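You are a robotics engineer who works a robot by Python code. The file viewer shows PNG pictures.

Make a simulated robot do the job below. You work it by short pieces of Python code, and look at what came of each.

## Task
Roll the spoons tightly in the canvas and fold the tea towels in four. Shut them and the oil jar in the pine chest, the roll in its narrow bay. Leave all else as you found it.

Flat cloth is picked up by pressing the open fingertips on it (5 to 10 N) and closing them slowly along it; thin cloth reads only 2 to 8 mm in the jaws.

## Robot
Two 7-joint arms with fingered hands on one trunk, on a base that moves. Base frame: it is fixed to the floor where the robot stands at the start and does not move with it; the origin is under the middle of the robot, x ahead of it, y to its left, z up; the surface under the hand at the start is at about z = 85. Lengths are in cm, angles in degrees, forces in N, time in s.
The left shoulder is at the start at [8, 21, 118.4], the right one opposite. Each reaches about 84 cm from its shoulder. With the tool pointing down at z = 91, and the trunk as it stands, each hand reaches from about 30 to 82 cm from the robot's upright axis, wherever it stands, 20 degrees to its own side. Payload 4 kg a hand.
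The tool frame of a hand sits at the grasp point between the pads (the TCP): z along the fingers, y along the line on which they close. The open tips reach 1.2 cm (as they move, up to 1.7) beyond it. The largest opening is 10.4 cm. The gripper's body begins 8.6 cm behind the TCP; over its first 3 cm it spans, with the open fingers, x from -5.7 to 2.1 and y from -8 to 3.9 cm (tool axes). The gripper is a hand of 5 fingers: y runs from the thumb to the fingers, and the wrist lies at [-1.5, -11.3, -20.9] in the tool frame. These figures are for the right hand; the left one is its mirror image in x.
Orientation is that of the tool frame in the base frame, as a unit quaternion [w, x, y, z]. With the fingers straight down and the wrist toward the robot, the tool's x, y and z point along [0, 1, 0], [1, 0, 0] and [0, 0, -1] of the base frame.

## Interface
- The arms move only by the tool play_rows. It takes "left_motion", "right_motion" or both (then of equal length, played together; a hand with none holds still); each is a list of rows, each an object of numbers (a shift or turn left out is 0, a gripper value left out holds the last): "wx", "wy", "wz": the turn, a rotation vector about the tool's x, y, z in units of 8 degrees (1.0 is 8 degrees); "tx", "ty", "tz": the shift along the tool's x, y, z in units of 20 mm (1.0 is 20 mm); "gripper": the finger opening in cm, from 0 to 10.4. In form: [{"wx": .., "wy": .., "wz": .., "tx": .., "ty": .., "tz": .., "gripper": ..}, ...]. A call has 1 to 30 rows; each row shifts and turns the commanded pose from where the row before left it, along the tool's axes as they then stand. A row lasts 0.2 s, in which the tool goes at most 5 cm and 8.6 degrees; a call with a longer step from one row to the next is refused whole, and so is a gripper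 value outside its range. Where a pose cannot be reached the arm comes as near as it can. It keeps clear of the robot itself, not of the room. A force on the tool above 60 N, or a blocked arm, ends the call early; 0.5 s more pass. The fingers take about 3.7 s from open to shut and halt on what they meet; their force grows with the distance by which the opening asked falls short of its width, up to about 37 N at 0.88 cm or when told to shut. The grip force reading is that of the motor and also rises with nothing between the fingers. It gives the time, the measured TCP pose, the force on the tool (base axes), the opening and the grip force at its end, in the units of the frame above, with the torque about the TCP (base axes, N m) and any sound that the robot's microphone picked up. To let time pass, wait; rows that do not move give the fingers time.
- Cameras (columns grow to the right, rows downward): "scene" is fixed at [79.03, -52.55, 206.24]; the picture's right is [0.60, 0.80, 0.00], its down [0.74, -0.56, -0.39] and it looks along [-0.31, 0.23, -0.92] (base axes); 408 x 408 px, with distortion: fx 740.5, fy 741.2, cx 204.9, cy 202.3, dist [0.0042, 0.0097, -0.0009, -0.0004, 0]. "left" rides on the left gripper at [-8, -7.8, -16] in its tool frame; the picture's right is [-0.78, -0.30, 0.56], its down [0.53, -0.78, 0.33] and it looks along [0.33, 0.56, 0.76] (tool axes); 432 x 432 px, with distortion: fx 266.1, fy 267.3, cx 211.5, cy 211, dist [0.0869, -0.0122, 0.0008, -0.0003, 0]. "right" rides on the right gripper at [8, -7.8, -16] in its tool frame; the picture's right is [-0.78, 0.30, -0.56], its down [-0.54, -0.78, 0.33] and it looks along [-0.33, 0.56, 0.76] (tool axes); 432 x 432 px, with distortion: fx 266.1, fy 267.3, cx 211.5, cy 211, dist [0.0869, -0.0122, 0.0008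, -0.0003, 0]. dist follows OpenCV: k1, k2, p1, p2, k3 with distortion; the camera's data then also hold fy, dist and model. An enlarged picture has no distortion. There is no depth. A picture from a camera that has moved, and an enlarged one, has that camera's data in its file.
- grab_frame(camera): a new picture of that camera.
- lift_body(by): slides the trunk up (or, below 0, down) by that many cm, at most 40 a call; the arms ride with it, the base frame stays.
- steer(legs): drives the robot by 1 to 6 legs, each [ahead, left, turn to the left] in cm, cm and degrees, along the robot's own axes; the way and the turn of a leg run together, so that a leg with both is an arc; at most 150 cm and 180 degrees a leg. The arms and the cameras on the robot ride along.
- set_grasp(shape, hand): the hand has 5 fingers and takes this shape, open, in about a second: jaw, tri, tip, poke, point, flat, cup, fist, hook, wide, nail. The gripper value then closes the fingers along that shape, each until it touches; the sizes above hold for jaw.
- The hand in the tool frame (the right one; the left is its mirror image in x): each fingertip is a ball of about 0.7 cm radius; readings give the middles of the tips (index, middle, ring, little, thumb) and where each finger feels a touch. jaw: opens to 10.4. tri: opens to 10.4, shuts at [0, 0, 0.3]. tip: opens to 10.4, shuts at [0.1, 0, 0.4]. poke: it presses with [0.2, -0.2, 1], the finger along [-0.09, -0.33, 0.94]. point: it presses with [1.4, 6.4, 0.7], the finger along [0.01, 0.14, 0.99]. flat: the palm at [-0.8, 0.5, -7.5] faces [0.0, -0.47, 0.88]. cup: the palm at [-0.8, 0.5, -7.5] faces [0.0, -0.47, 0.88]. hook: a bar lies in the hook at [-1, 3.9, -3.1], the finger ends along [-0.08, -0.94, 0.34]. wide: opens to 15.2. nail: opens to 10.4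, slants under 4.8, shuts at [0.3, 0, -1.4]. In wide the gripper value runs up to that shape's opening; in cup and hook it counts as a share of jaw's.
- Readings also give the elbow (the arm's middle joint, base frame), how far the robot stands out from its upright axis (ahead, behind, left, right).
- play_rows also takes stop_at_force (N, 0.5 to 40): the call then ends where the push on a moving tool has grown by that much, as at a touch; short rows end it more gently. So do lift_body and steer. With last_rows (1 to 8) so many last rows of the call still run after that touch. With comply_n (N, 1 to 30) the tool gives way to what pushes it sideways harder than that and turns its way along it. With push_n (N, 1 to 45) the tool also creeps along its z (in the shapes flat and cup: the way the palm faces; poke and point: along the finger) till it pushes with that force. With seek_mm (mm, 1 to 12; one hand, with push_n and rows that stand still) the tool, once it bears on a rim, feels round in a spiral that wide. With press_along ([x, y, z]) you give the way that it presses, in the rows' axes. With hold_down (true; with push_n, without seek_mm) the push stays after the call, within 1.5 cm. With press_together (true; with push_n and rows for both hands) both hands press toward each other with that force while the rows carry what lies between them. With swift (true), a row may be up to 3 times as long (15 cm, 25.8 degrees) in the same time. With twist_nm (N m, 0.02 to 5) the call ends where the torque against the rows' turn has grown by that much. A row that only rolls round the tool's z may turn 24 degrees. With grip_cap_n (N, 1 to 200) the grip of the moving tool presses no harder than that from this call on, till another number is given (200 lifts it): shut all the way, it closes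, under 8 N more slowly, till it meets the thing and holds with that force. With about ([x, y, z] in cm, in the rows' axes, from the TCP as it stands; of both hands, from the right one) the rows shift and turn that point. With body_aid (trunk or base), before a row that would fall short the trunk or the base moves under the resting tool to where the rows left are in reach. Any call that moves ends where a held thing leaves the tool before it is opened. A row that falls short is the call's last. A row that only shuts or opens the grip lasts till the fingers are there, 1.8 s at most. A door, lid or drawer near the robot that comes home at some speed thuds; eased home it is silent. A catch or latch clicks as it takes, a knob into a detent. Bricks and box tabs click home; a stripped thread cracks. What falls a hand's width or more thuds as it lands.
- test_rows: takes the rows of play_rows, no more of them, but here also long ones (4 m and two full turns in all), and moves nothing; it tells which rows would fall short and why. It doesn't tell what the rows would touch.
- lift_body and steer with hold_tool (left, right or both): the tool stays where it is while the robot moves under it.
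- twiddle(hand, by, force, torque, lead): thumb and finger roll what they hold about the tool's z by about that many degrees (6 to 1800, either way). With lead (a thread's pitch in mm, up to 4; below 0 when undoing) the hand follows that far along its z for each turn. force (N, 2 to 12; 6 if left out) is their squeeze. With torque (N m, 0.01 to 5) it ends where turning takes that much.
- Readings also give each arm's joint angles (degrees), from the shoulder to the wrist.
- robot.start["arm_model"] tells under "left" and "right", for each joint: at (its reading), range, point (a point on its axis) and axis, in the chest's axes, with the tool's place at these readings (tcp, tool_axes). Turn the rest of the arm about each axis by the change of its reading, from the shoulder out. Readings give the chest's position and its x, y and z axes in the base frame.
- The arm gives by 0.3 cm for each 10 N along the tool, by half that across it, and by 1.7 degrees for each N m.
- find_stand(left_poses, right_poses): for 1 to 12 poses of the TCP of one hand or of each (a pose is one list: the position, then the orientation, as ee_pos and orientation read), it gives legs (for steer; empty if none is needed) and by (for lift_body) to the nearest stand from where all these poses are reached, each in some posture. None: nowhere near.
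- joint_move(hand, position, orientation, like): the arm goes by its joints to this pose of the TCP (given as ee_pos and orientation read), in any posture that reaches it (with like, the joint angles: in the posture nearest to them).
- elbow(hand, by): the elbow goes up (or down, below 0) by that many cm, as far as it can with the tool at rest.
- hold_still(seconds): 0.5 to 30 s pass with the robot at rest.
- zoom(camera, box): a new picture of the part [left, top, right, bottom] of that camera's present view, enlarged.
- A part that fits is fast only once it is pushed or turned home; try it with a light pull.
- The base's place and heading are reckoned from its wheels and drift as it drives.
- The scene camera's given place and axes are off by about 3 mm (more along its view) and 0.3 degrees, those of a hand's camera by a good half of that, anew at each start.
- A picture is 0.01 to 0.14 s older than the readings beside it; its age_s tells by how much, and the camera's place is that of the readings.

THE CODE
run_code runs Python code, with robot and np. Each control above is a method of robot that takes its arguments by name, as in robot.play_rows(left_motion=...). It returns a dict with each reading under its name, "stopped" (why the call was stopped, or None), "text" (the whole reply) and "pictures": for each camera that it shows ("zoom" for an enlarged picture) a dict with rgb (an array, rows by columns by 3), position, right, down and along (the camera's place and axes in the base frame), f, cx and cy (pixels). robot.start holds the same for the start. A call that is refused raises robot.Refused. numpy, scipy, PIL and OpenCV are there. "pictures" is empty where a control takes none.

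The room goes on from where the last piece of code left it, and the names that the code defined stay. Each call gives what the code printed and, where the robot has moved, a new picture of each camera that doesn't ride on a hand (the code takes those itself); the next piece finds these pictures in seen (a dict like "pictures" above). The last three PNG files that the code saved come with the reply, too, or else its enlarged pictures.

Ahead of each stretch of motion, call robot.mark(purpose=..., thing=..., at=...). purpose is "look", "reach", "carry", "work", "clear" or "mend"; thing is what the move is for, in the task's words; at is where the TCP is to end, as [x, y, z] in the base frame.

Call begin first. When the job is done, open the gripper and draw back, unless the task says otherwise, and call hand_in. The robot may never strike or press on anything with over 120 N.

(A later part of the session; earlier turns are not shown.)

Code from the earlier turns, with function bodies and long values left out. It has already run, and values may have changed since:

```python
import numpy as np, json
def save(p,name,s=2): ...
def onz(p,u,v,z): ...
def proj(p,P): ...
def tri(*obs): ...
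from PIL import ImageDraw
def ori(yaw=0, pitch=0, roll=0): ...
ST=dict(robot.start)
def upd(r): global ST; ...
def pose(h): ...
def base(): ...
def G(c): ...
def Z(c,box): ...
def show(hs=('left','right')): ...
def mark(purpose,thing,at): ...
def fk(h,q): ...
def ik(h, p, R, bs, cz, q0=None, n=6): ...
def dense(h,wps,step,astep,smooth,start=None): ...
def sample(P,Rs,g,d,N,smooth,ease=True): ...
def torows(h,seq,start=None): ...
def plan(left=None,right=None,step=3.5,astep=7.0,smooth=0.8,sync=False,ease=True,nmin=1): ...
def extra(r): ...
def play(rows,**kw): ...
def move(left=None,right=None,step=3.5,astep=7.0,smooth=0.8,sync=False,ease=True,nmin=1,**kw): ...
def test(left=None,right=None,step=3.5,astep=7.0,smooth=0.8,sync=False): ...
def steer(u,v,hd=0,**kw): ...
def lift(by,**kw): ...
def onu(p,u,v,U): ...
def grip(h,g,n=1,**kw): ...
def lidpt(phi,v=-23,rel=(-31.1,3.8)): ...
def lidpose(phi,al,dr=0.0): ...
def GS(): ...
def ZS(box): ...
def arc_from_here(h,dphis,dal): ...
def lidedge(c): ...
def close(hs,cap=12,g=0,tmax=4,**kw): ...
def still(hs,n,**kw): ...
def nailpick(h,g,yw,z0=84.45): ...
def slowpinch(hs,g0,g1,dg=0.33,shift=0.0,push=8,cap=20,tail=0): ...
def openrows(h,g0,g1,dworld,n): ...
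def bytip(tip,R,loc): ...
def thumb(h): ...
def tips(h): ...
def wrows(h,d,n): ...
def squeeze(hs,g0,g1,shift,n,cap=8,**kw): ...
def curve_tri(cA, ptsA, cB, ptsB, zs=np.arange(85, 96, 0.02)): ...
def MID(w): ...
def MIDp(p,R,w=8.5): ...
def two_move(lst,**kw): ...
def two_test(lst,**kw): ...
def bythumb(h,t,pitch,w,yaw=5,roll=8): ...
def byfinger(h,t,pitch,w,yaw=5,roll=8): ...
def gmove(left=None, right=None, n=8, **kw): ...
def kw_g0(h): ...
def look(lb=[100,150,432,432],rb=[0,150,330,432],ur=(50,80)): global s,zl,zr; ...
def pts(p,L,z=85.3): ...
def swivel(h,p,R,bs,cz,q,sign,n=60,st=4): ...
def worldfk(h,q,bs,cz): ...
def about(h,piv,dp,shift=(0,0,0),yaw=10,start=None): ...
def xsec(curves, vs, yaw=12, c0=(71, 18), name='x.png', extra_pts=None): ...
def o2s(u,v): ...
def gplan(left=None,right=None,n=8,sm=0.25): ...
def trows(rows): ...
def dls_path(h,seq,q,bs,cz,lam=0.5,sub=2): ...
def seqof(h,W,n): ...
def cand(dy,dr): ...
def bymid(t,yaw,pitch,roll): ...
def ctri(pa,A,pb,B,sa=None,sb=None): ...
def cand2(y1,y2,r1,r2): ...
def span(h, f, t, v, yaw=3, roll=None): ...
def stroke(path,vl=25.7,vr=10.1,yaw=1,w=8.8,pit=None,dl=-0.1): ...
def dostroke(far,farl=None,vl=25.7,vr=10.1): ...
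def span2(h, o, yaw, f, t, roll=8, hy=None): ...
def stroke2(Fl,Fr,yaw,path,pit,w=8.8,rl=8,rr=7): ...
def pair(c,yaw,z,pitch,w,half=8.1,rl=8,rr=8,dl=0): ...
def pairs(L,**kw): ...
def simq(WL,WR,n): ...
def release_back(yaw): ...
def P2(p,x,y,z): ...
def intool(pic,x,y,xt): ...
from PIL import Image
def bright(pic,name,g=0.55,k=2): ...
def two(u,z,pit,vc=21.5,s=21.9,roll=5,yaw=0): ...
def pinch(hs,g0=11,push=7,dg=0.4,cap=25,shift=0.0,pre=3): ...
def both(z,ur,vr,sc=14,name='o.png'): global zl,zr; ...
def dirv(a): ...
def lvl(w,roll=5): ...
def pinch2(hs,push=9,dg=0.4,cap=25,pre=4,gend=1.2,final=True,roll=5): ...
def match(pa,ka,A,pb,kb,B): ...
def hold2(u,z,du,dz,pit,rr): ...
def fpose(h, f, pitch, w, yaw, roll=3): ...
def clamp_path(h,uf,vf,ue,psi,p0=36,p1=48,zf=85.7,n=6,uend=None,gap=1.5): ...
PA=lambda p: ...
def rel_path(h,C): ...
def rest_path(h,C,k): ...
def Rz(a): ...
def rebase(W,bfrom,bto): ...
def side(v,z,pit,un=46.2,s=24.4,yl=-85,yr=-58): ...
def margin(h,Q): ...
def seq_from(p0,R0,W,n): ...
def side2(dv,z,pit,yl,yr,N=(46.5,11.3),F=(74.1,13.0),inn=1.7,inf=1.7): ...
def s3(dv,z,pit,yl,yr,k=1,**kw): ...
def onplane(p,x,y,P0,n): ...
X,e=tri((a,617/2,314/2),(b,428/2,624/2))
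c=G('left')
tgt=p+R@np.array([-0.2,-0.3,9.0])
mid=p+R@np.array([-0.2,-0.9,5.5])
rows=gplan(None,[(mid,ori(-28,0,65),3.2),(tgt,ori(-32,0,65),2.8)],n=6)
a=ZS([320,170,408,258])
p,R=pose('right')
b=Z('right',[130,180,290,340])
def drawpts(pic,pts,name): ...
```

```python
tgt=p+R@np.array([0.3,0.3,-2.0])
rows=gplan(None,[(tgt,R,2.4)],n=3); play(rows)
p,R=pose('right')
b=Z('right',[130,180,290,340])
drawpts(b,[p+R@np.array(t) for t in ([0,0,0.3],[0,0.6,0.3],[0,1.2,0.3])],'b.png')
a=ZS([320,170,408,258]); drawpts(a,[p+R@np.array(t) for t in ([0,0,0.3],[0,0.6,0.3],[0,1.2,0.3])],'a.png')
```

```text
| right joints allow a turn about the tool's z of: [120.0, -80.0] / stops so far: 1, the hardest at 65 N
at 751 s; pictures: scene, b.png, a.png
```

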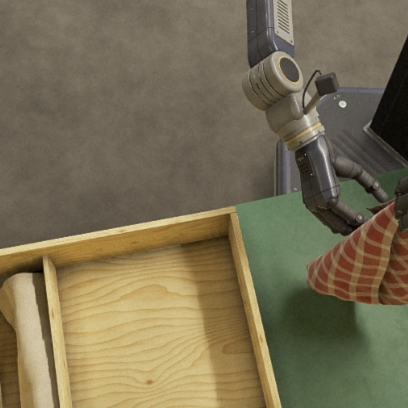

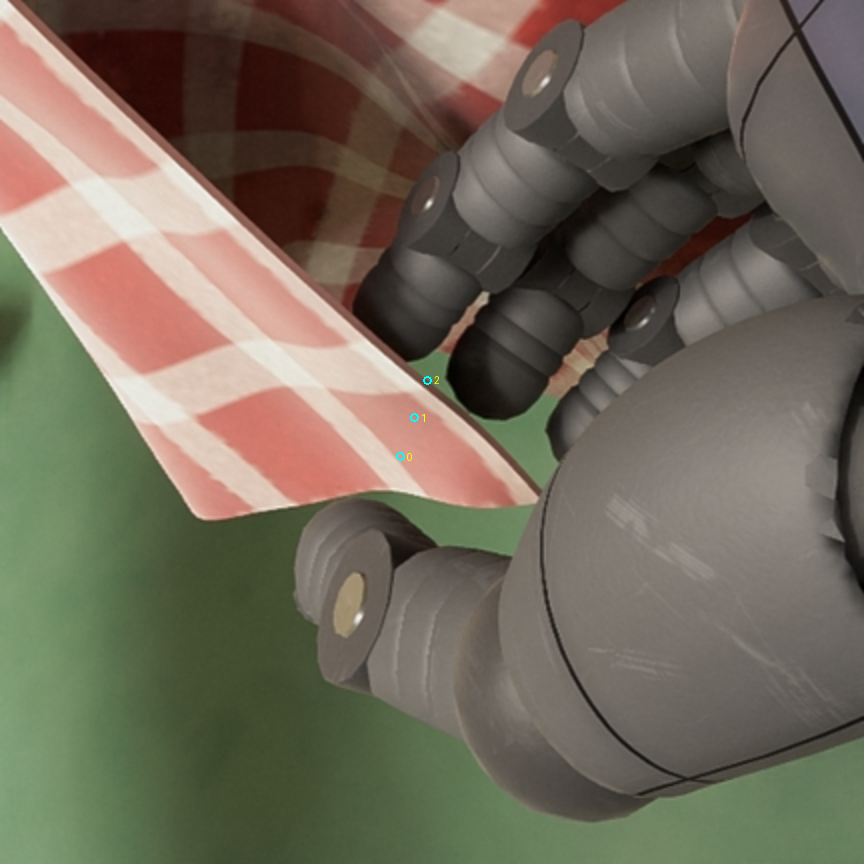

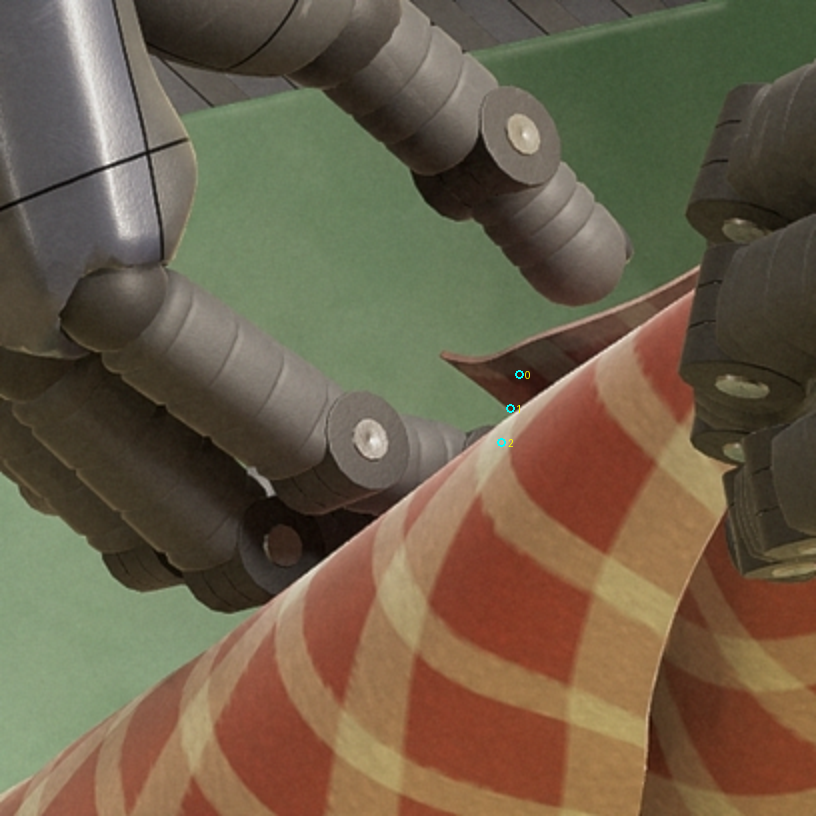

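```python
X,e=tri((a,441/2,355/2),(b,545/2,503/2)); print(X,e,'tool',(R.T@(X-p)).round(2))
for y0 in (0,0.5,1.0):
    print(y0,[ (R.T@(onplane(b,x/2,y/2,p+R[:,1]*y0,R[:,1])-p)).round(1)[[0,2]].tolist() for x,y in [(545,503),(405,493),(395,368),(285,367),(180,190),(125,215)]])
b=Z('right',[130,180,290,340]); save(b,'b.png')
```

```text
[ 58.98  15.27 105.54] [0.34, 0.34] tool [-1.48 -0.19 -0.59]
0 [[-1.7, -0.7], [-0.7, 1.3], [1.5, -1.7], [2.2, -0.2], [5.0, -2.6], [5.1, -1.4]]
0.5 [[-2.4, 0.3], [-1.3, 2.4], [1.0, -0.8], [1.8, 0.8], [4.8, -1.7], [5.0, -0.5]]
1.0 [[-3.0, 1.2], [-1.9, 3.5], [0.6, 0.1], [1.4, 1.9], [4.6, -0.8], [4.8, 0.5]]
at 751 s; pictures: b.png
```

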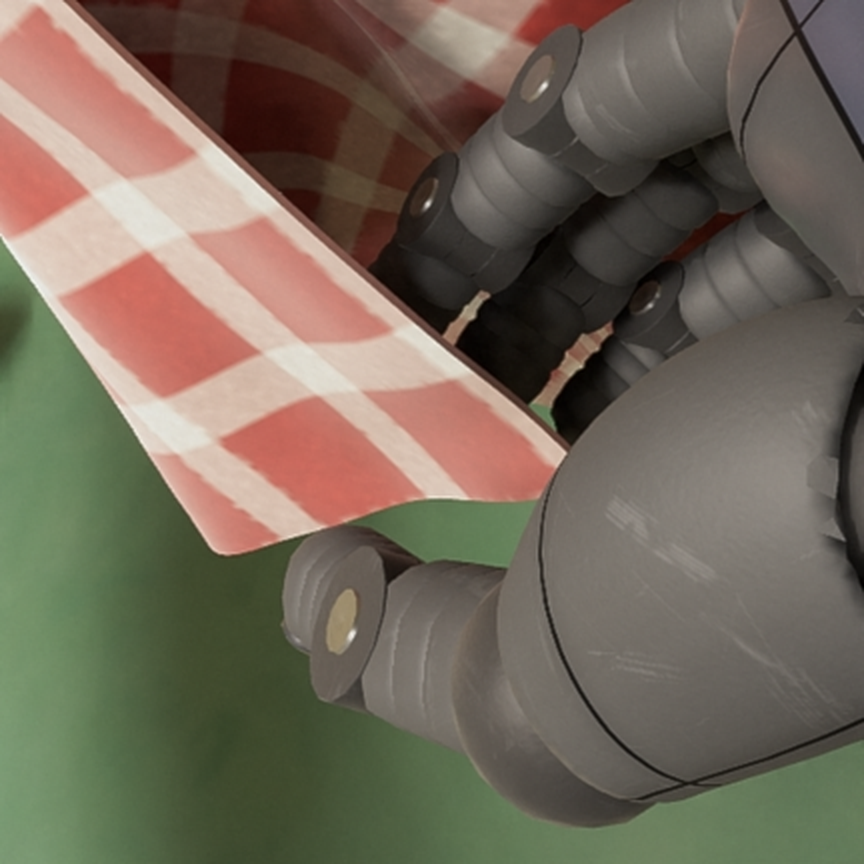

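```python
r=upd(robot.play_rows(right_motion=[dict(tz=0.15,gripper=1.6),dict(tz=0.05,gripper=0.8),dict(gripper=0)],grip_cap_n=15)); extra(r)
show(['right'])
b=Z('right',[130,180,290,340]); save(b,'b.png')
a=ZS([320,170,408,258]); save(a,'a.png')
```

```text
| right joints allow a turn about the tool's z of: [120.0, -80.0] / stops so far: 1, the hardest at 65 N
right p [ 59.95  16.46 106.49] ypr [-31.6  -0.3  65.1] F [-5.8  2.  -2.6] w 0.0 gf 14.8 elb [ 11.  12. 108.] J [5.1, 41.0, -55.1, 72.9, 81.7, -42.3, 22.1]
base [ 19.31  46.81 -60.82] chest z 131.79 t 753.3 stopped None
at 754 s; pictures: scene, b.png, a.png
```

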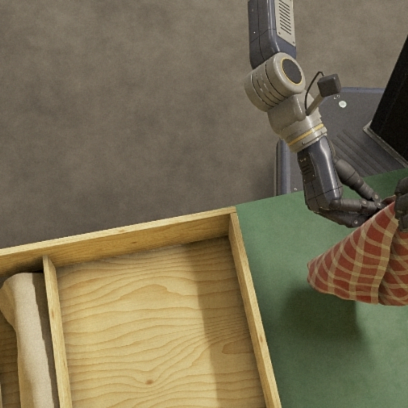

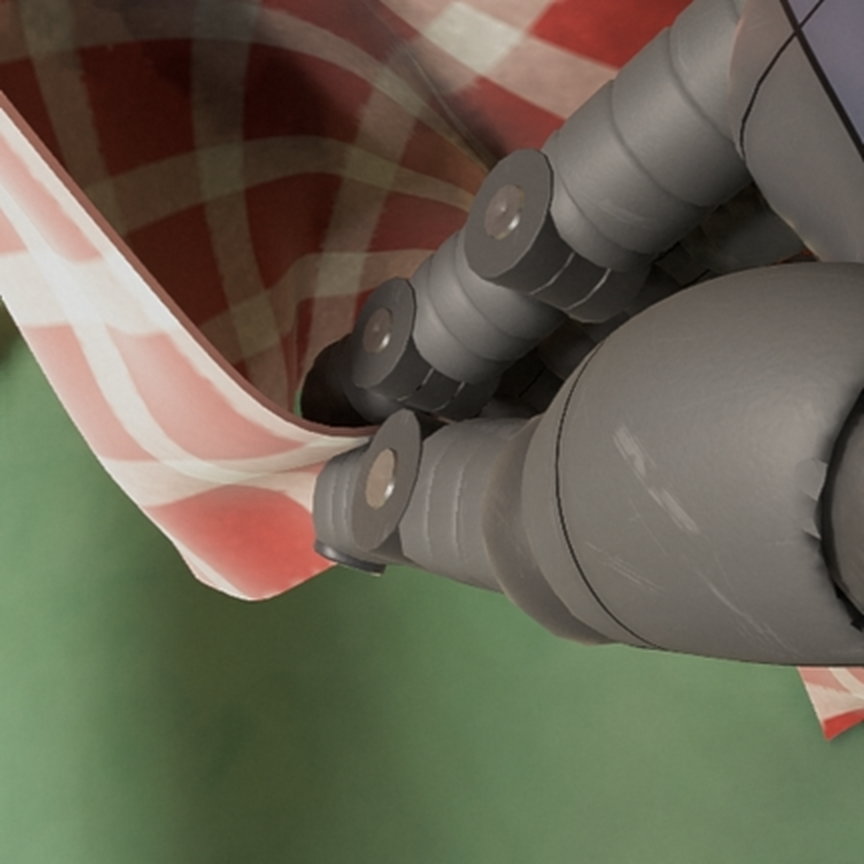

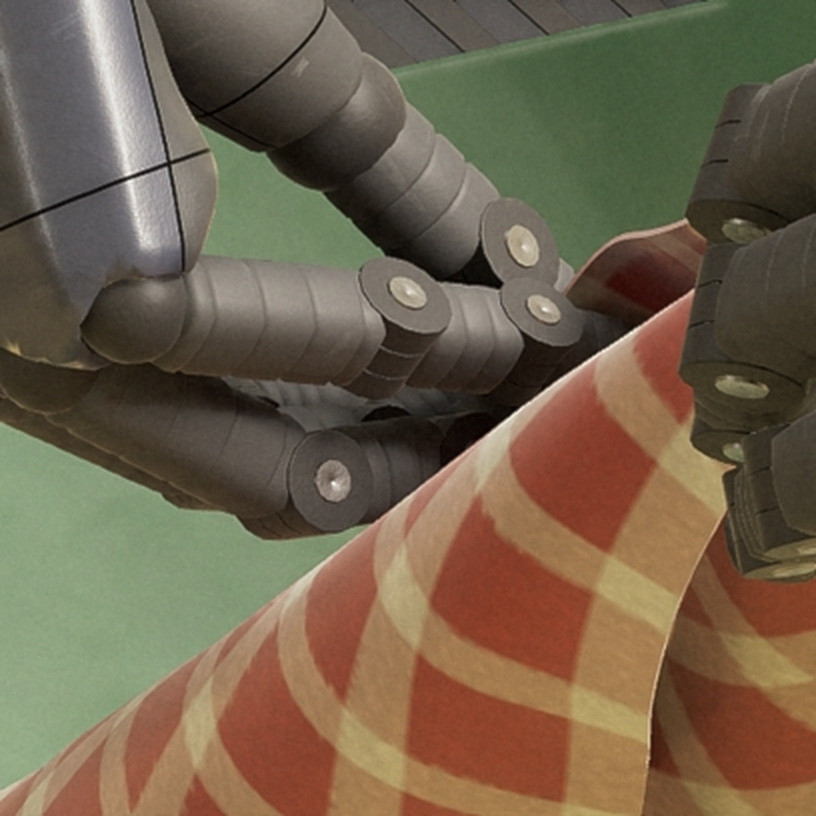

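```python
def sd(v,z,pit,yl,yr,un=47.6,s=24.2):
    return (np.array([un+s,v,z]),ori(yl,pit,-6)),(np.array([un,v,z]),ori(yr,pit,6))
vh=11.0
PATH=[sd(6,122,8,-78,-64),sd(11,119.3,10,-78,-63),sd(17,115.3,12,-77,-61),sd(24,109,12,-76,-58),sd(vh+21.5,100.5,12,-75,-55),
      sd(vh+17.5,98.5,4,-77,-59),sd(vh+13.3,97.1,-4,-79,-62),sd(vh+9.1,94.1,-13,-80,-66),sd(vh+5.8,90.2,-20,-80,-70),sd(vh+3.3,87.2,-12,-80,-72)]
spread=[((np.array([69.5,10,125]),ori(-104,13,-6)),(np.array([53,11,112.5]),ori(-46,4,40)))]
def dens(h,W,k=3):
    return seqof(h,W,k*len(W))
res=[]
for bs in [(19,50,-60),(19,53,-60),(19,53,-66),(16,50,-60),(16,50,-54),(22,54,-66),(22,54,-72),(19,55,-60)]:
  for cz in (126,131.7):
    out=[]
    for i,h in enumerate(('left','right')):
        W=[p[i] for p in spread+PATH]
        Q=dls_path(h,dens(h,W,2),ST[h+'_joint angles'],bs,cz)
        out.append((round(margin(h,Q)),Q.min(0).round(0)[[0,3,5]].tolist(),Q.max(0).round(0)[[0,1,3]].tolist()))
    d=np.hypot(47.6-bs[0],vh+21.5-bs[1])
    print(bs,cz,round(d,1),out)
```

```text
(19, 50, -60) 126 33.5 [(1, [47.0, 59.0, -83.0], [106.0, 104.0, 109.0]), (4, [-24.0, 82.0, -111.0], [20.0, 96.0, 109.0])]
(19, 50, -60) 131.7 33.5 [(0, [47.0, 56.0, -79.0], [107.0, 97.0, 106.0]), (6, [-22.0, 75.0, -109.0], [21.0, 84.0, 108.0])]
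(19, 53, -60) 126 35.2 [(7, [41.0, 52.0, -83.0], [100.0, 104.0, 107.0]), (7, [-18.0, 79.0, -108.0], [21.0, 96.0, 109.0])]
(19, 53, -60) 131.7 35.2 [(7, [40.0, 49.0, -78.0], [100.0, 98.0, 103.0]), (10, [-16.0, 72.0, -105.0], [21.0, 84.0, 108.0])]
(19, 53, -66) 126 35.2 [(-4, [52.0, 58.0, -83.0], [111.0, 103.0, 109.0]), (11, [-22.0, 73.0, -104.0], [12.0, 97.0, 106.0])]
(19, 53, -66) 131.7 35.2 [(-5, [51.0, 55.0, -79.0], [112.0, 97.0, 106.0]), (14, [-21.0, 66.0, -101.0], [13.0, 87.0, 104.0])]
(16, 50, -60) 126 36.1 [(3, [46.0, 50.0, -87.0], [104.0, 102.0, 102.0]), (8, [-26.0, 75.0, -107.0], [15.0, 97.0, 102.0])]
(16, 50, -60) 131.7 36.1 [(3, [45.0, 48.0, -82.0], [104.0, 96.0, 99.0]), (9, [-25.0, 67.0, -106.0], [15.0, 85.0, 102.0])]
(16, 50, -54) 126 36.1 [(14, [35.0, 43.0, -87.0], [93.0, 103.0, 100.0]), (4, [-21.0, 80.0, -111.0], [23.0, 96.0, 106.0])]
(16, 50, -54) 131.7 36.1 [(14, [33.0, 41.0, -82.0], [93.0, 97.0, 96.0]), (5, [-20.0, 73.0, -110.0], [24.0, 83.0, 106.0])]
(22, 54, -66) 126 33.4 [(-3, [50.0, 64.0, -79.0], [110.0, 105.0, 115.0]), (9, [-17.0, 79.0, -106.0], [17.0, 96.0, 112.0])]
(22, 54, -66) 131.7 33.4 [(-3, [50.0, 59.0, -75.0], [110.0, 98.0, 111.0]), (13, [-15.0, 72.0, -102.0], [18.0, 85.0, 111.0])]
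(22, 54, -72) 126 33.4 [(-15, [61.0, 68.0, -80.0], [122.0, 104.0, 116.0]), (13, [-22.0, 72.0, -102.0], [9.0, 97.0, 109.0])]
(22, 54, -72) 131.7 33.4 [(-16, [61.0, 65.0, -76.0], [123.0, 97.0, 113.0]), (17, [-20.0, 66.0, -98.0], [10.0, 88.0, 107.0])]
(19, 55, -60) 126 36.4 [(12, [37.0, 47.0, -82.0], [95.0, 104.0, 106.0]), (10, [-14.0, 77.0, -105.0], [21.0, 95.0, 109.0])]
(19, 55, -60) 131.7 36.4 [(12, [35.0, 43.0, -78.0], [95.0, 98.0, 102.0]), (13, [-12.0, 70.0, -102.0], [22.0, 85.0, 108.0])]
at 754 s; pictures: none, as the robot has not moved
```

```python
mark('mend','red tea towel: spread it between the hands',(71.8,6,122.5))
steer(19.2,55,-60)
H=sd(6,122.5,6,-78,-64,un=47.8,s=23.6)
WL=[(np.array([69.5,14,125.]),ori(-104,13,-6)),H[0]]
WR=[(np.array([53,15,112.5]),ori(-46,4,40)),H[1]]
rows=plan(WL,WR,step=3,sync=True)
for a_,b_ in zip(seqof('left',WL,8),seqof('right',WR,8)): print(round(np.linalg.norm(a_[0]-b_[0]),1),end=' ')
if trows(rows): play(rows); robot.hold_still(seconds=0.7)
show(['left','right'])
pl=G('left'); pr=G('right'); save(pl,'a.png'); save(pr,'b.png')
c=ZS([228,130,408,310]); save(c,'c.png')
```

```text
| stops so far: 1, the hardest at 65 N
20.8 20.2 20.2 20.7 20.6 21.0 22.0 23.6   | left joints allow a turn about the tool's z of: [50.0, -20.0] / right joints allow a turn about the tool's z of: [90.0, -140.0] / stops so far: 1, the hardest at 65 N
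left p [ 71.27   5.72 122.47] ypr [-78.    6.   -6.1] F [-2.5  2.4  1.8] w 0.0 gf 14.9 elb [ 70.  49. 136.] J [38.7, 98.3, -80.8, 59.5, 94.9, -58.6, 5.4]
right p [ 47.82   5.73 122.51] ypr [-64.1   6.    6.1] F [ 1.4 -0.6  0.5] w 0.0 gf 14.5 elb [ 13.   9. 127.] J [9.9, 82.8, -59.9, 86.7, 39.4, -97.9, 64.0]
base [ 19.48  55.44 -60.32] chest z 131.75 t 758.8 stopped None
at 761 s; pictures: scene, a.png, b.png, c.png
```

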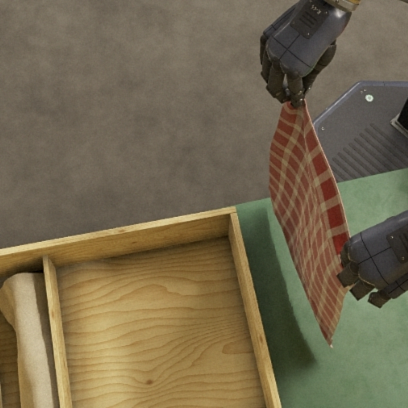

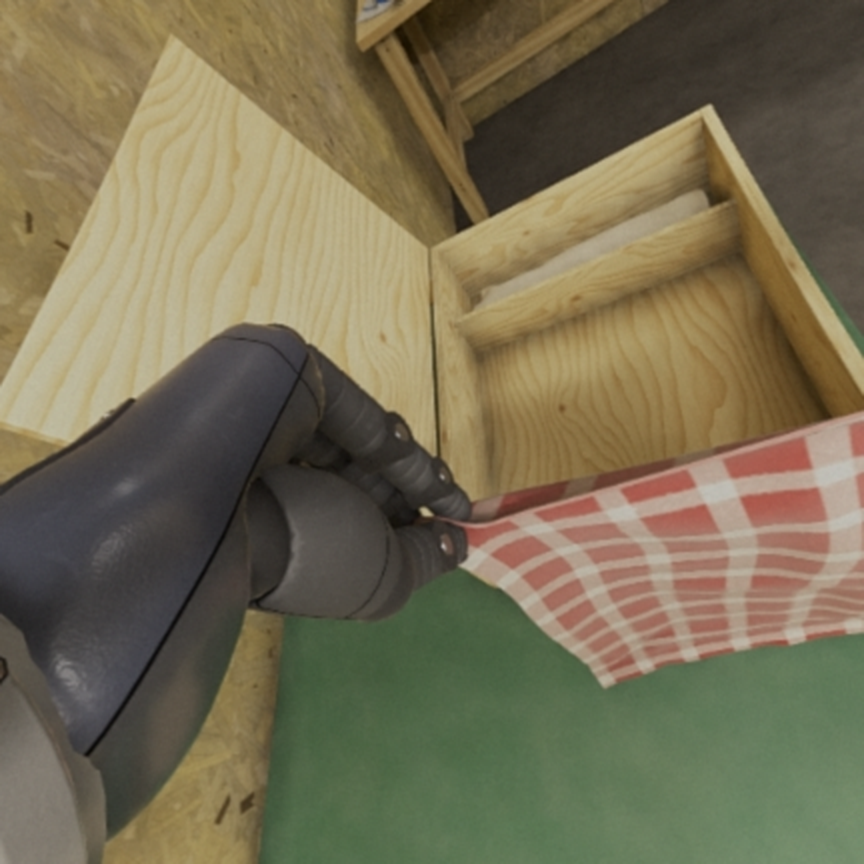

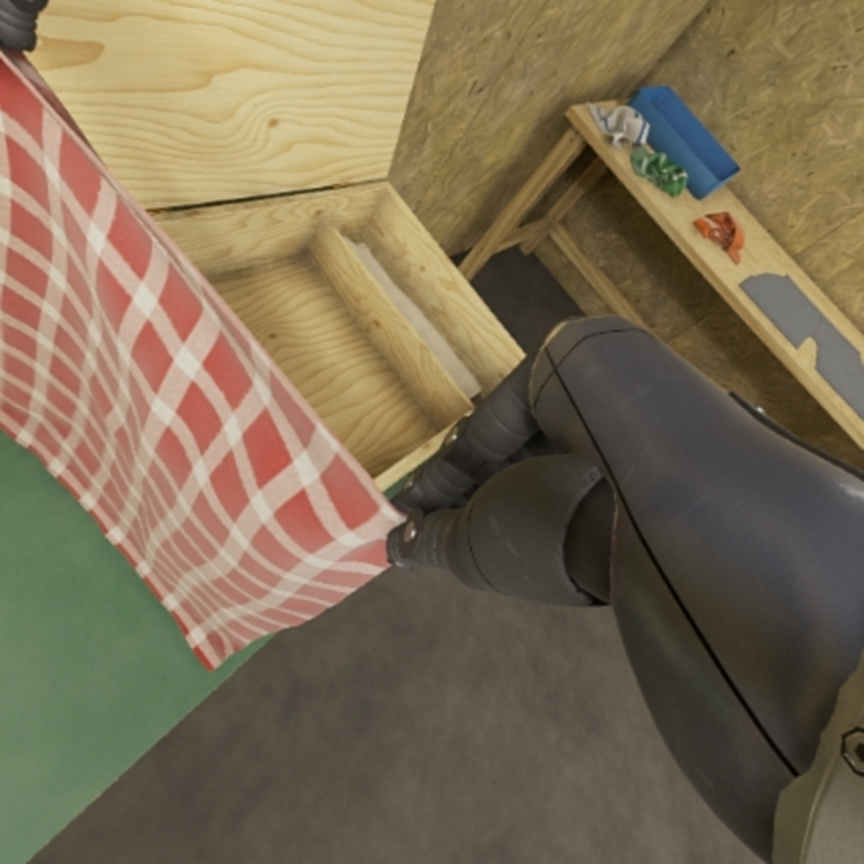

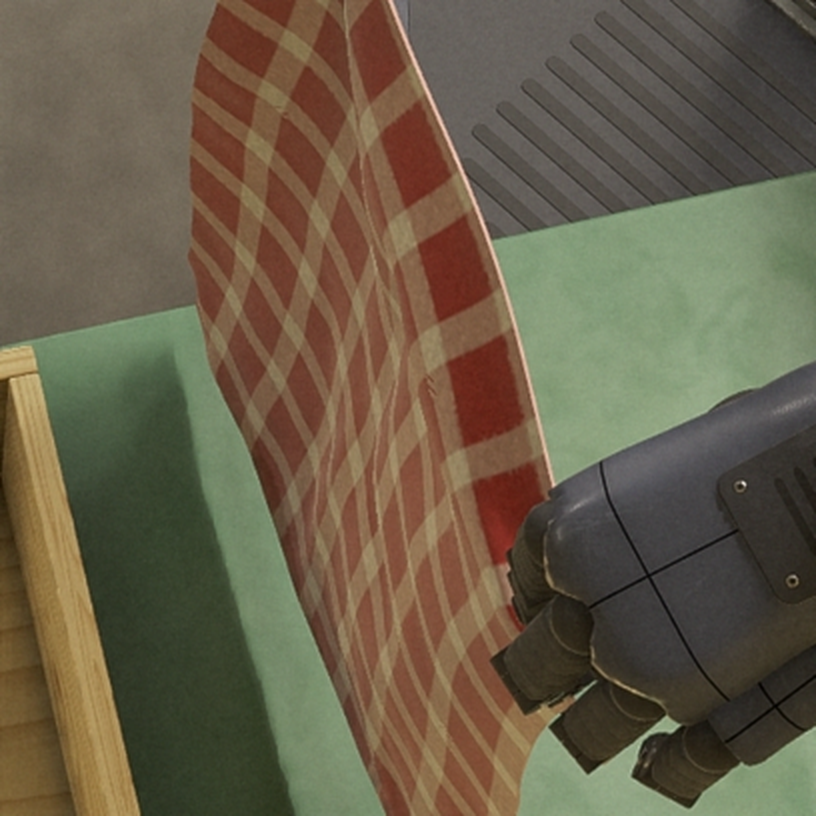

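```python
ps=GS(); pl=G('left'); pr=G('right')
save(ps,'c.png')
a=Z('left',[190,220,290,320]); save(a,'a.png')
b=Z('right',[130,210,230,310]); save(b,'b.png')
print(tri((ps,331,347),(pl,605/2,687/2)))
for z in (86,87,88,89): print(z,onz(pr,212/2,672/2,z).round(1),onz(pl,605/2,687/2,z).round(1))
```

```text
(array([74.47,  7.34, 90.1 ]), [0.44, 0.44])
86 [47.1  5.1 86. ] [75.1  6.4 86. ]
87 [47.2  5.3 87. ] [74.9  6.6 87. ]
88 [47.2  5.5 88. ] [74.6  6.7 88. ]
89 [47.3  5.8 89. ] [74.4  6.9 89. ]
at 761 s; pictures: c.png, a.png, b.png
```

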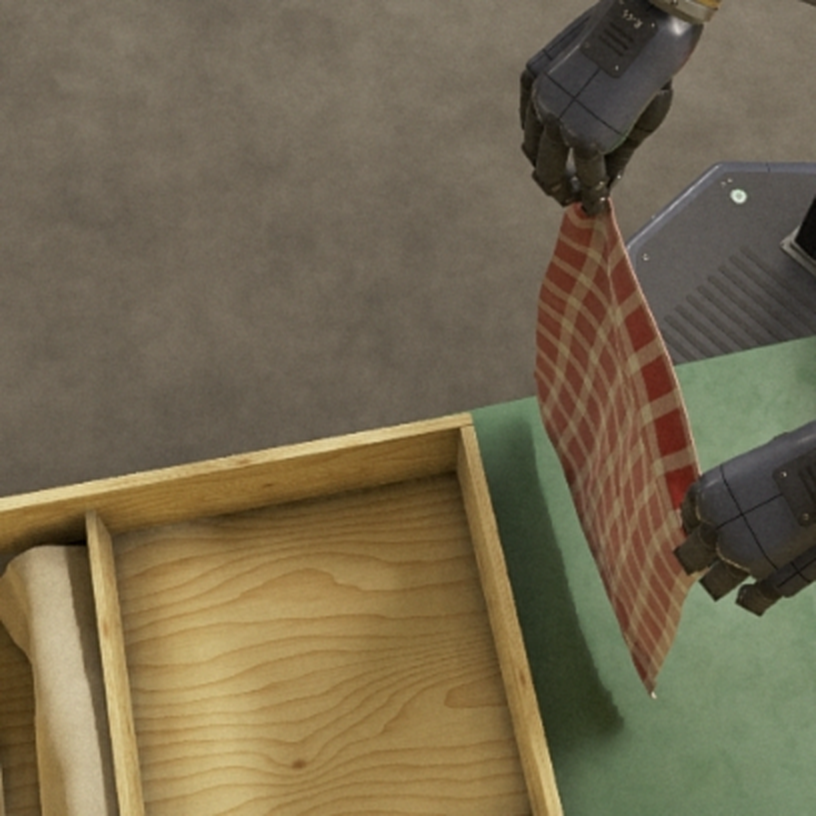

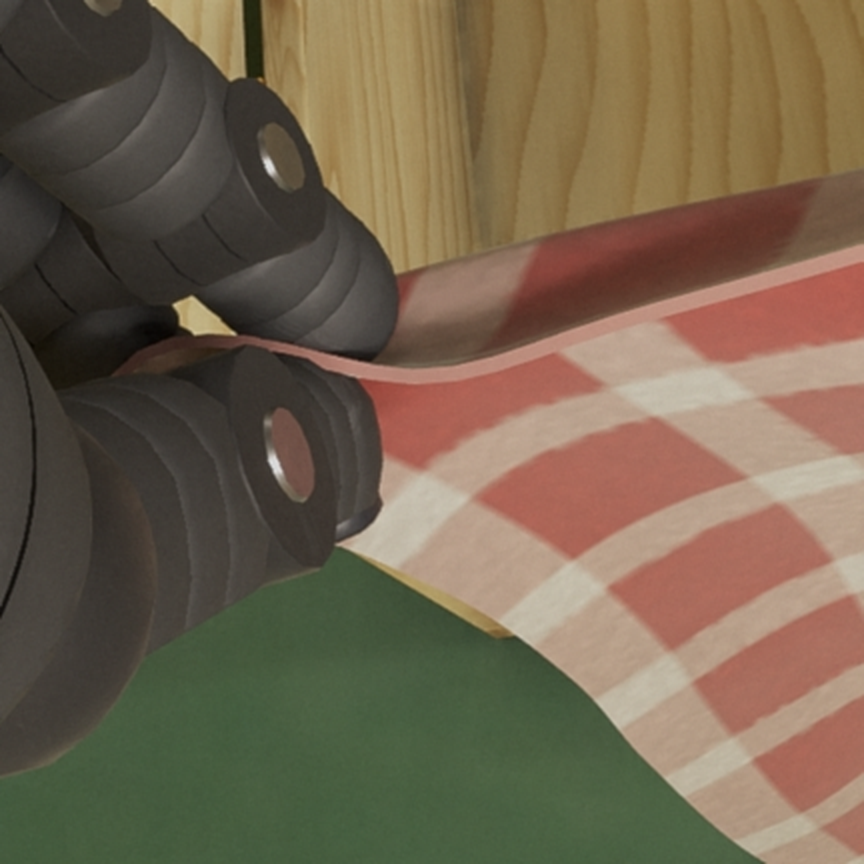

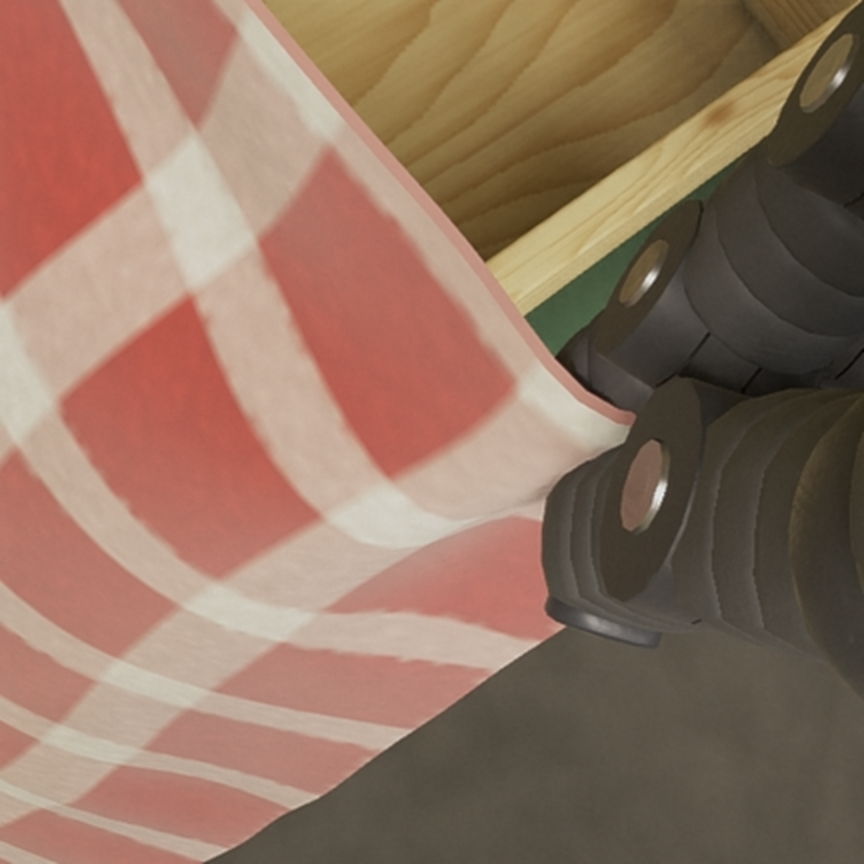

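```python
def sd(v,z,pit,yl,yr,un=47.4,s=24.2,dz=1.2,dv=0):
    return (np.array([un+s,v,z]),ori(yl,pit,-6)),(np.array([un,v+dv,z+dz]),ori(yr,pit,6))
P=[sd(10,119.6,8,-78,-63),sd(17,115.5,10,-77,-61),sd(24.5,109,11,-76,-58),sd(33,100.3,10,-75,-56)]
WL=[p[0] for p in P]; WR=[p[1] for p in P]
rows=plan(WL,WR,step=2.3,sync=True)
mark('work','red tea towel: lay the lower half flat',WL[-1][0])
if trows(rows): play(rows)
show(['left','right'])
both(85.2,(40,82),(0,40),15,'o.png')
c=ZS([248,170,408,370]); save(c,'c.png')
```

```text
| left joints allow a turn about the tool's z of: [170.0, 0.0] / right joints allow a turn about the tool's z of: [60.0, -90.0] / stops so far: 1, the hardest at 65 N
left p [ 71.35  33.05 100.29] ypr [-75.3   9.8  -6.4] F [-9.4  2.4  2.5] w 0.0 gf 15.2 elb [ 63.  77. 123.] J [96.8, 71.7, -104.9, 103.6, 82.4, -34.7, -10.4]
right p [ 47.49  33.02 101.52] ypr [-56.1  10.1   6. ] F [ 8.1 -0.7 -0.9] w 0.0 gf 15.0 elb [ 20.  18. 116.] J [-13.0, 57.0, -91.8, 104.2, 9.8, -105.3, 103.7]
base [ 19.48  55.44 -60.32] chest z 131.89 t 765.0 stopped None
at 765 s; pictures: scene, o.png, c.png
```

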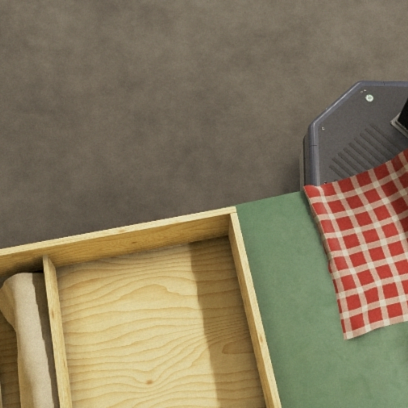

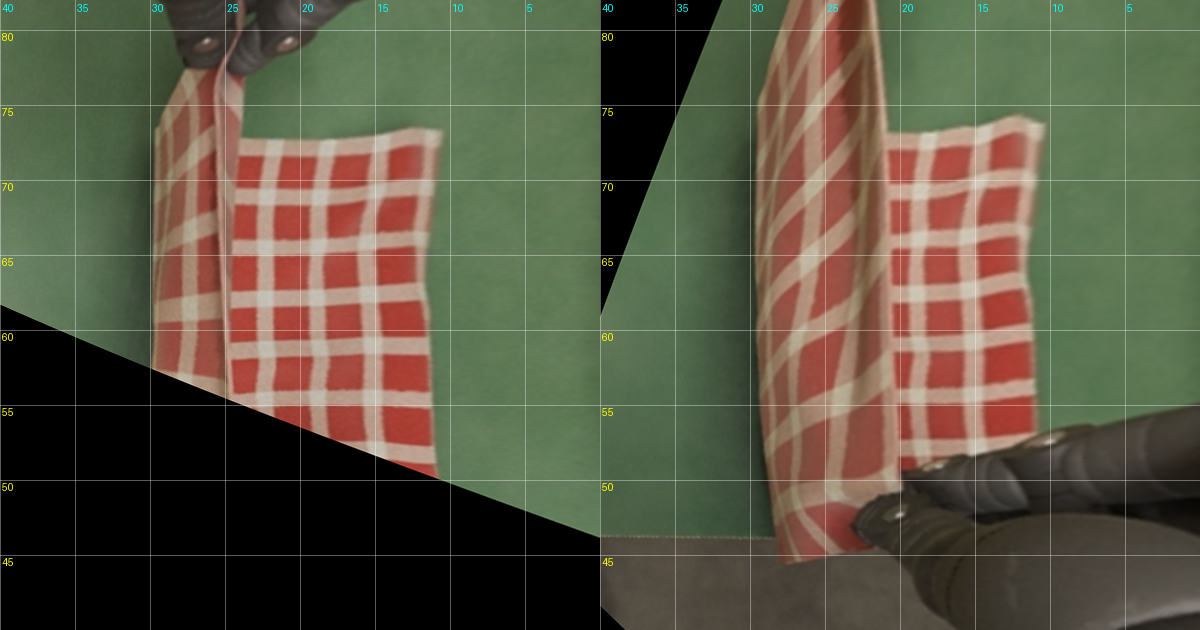

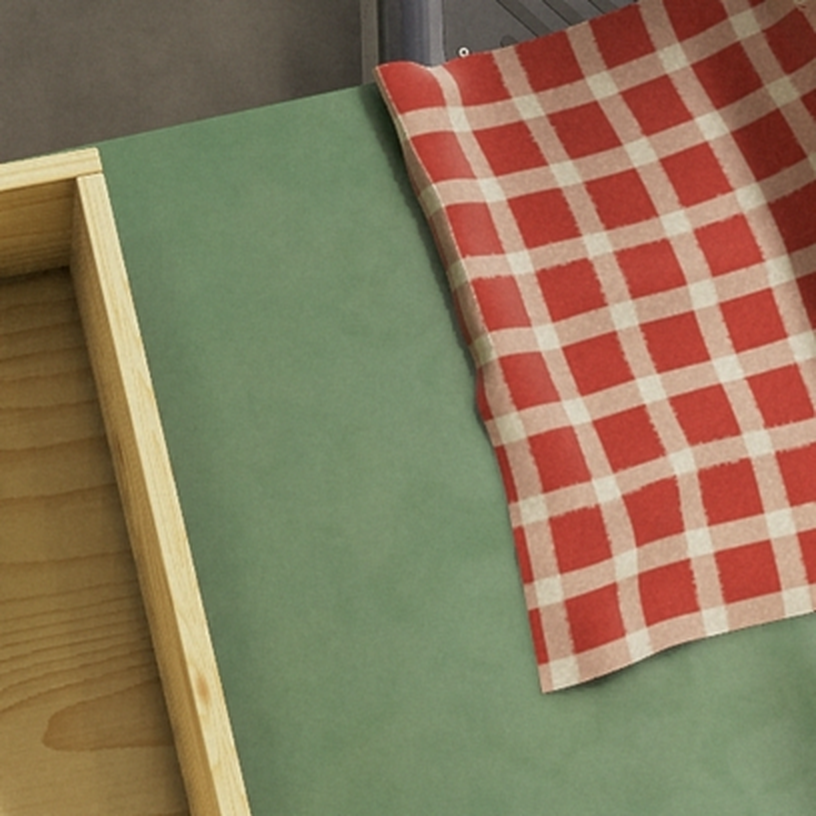

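```python
pL,RL=pose('left'); pR,RR=pose('right')
play(gplan([(pL+[-0.1,0,0],RL,0)],[(pR+[0.4,0,-0.2],RR,0)],n=1))
b_=base(); steer(b_[0]+0.2,b_[1]+5,b_[2])
show(['left','right'])
both(85.2,(40,82),(5,45),15,'o.png')
c=ZS([248,170,408,370]); save(c,'c.png')
```

```text
| left joints allow a turn about the tool's z of: [170.0, 0.0] / right joints allow a turn about the tool's z of: [70.0, -90.0] / stops so far: 1, the hardest at 65 N
  | stops so far: 1, the hardest at 65 N
left p [ 71.72  38.45 100.27] ypr [-75.1   9.9  -6.2] F [-5.   0.7  1.6] w 0.0 gf 15.2 elb [ 64.  82. 123.] J [96.9, 71.7, -104.9, 103.6, 82.0, -34.6, -10.2]
right p [ 48.09  38.36 101.3 ] ypr [-56.   10.2   5.7] F [ 4.7 -1.1 -1. ] w 0.0 gf 14.7 elb [ 21.  23. 116.] J [-13.5, 56.9, -91.6, 103.2, 9.8, -104.8, 103.6]
base [ 19.82  59.87 -60.52] chest z 131.88 t 767.4 stopped None
at 768 s; pictures: scene, o.png, c.png
```

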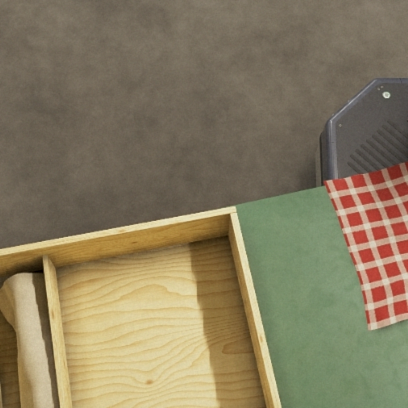

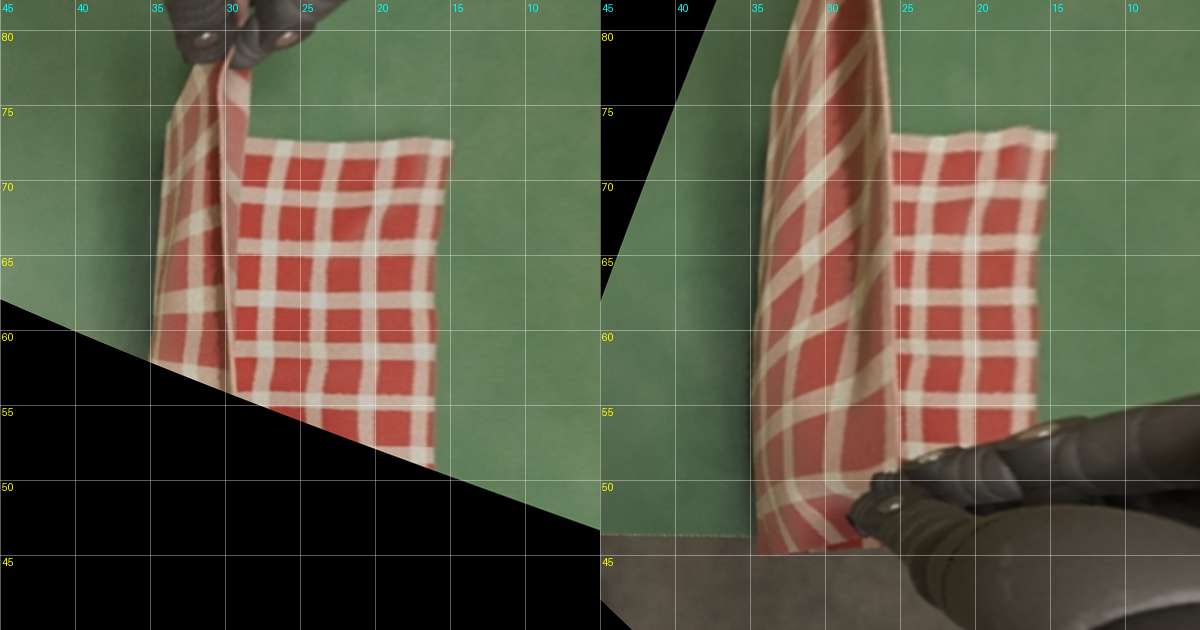

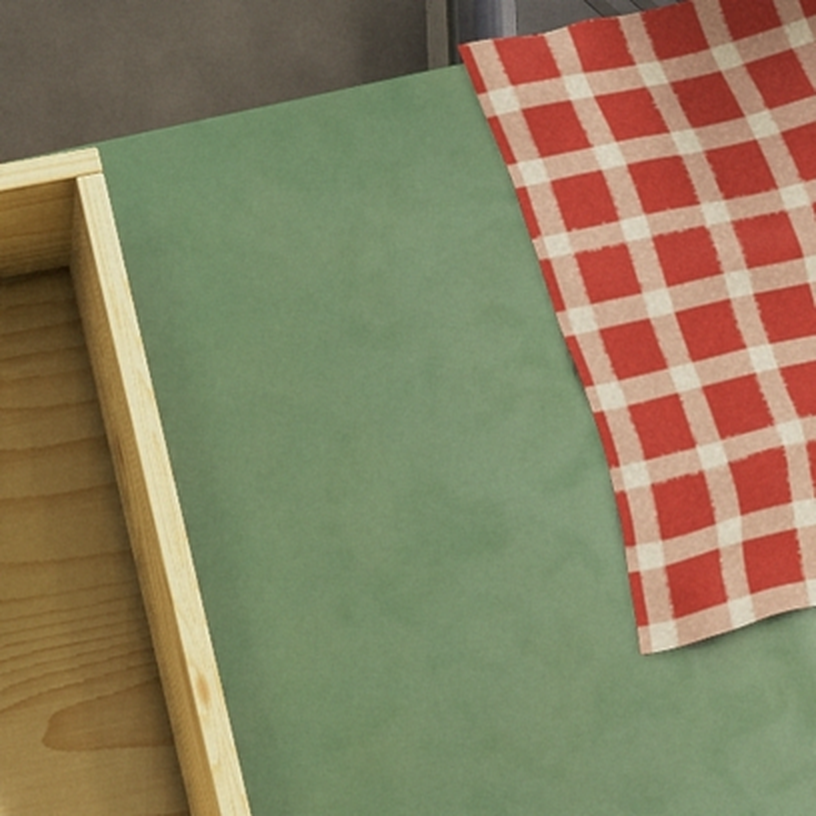

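```python
N=(45.3,16.0); F=(72.7,15.3)
def s4(dvl,zl_,dvr,zr_,pit,yl,yr,inn=2.2,inf=1.9):
    return side2(dvl,zl_,pit,yl,yr,N=N,F=F,inn=inn,inf=inf)[0],side2(dvr,zr_,pit,yl,yr,N=N,F=F,inn=inn,inf=inf)[1]
P=[s4(17.3,98.6,17.2,99.8,3,-77,-59),s4(13.1,97.2,12.7,98.3,-5,-79,-62),s4(8.9,94.2,8.1,95.0,-14,-80,-66),s4(5.6,90.3,4.5,90.7,-20,-80,-70),s4(3.7,87.5,2.5,87.5,-20,-80,-73)]
WL=[p[0] for p in P]; WR=[p[1] for p in P]
simq(WL,WR,20)
rows=plan(WL,WR,step=2.0,sync=True)
mark('work','red tea towel: first fold',WL[-1][0])
if trows(rows): play(rows)
show(['left','right'])
both(85.5,(40,80),(9,39),20,'o.png')
c=ZS([248,150,408,350]); save(c,'c.png')
```

```text
left
[[  80.   73. -103.   95.   76.  -39.    2.]
 [  65.   75. -101.   84.   80.  -46.    3.]
 [  49.   74. -100.   67.   85.  -52.    1.]
 [  36.   71.  -98.   48.   89.  -55.   -5.]
 [  29.   68.  -97.   37.   90.  -53.  -10.]]
right
[[ -4.  56. -89. 101.  16. -97.  98.]
 [  3.  57. -85.  95.  25. -91.  91.]
 [  7.  56. -82.  84.  33. -84.  83.]
 [  7.  54. -80.  72.  38. -78.  77.]
 [  6.  52. -80.  65.  37. -73.  77.]]
  | left joints allow a turn about the tool's z of: [20.0, -80.0] / right joints allow a turn about the tool's z of: [60.0, -110.0] / stops so far: 1, the hardest at 65 N
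left p [70.96 18.81 87.46] ypr [-79.8 -20.   -5.9] F [0.7 1.4 1.4] w 0.0 gf 14.7 elb [ 67.  51. 121.] J [29.0, 68.1, -94.7, 37.5, 88.5, -53.8, -9.7]
right p [47.55 18.23 87.36] ypr [-72.8 -20.    6.4] F [-0.1 -0.  -1.9] w 0.0 gf 15.3 elb [ 13.  21. 113.] J [6.3, 51.8, -78.8, 65.5, 35.8, -72.8, 76.4]
base [ 19.82  59.84 -60.62] chest z 131.91 t 772.0 stopped None
at 772 s; pictures: scene, o.png, c.png
```

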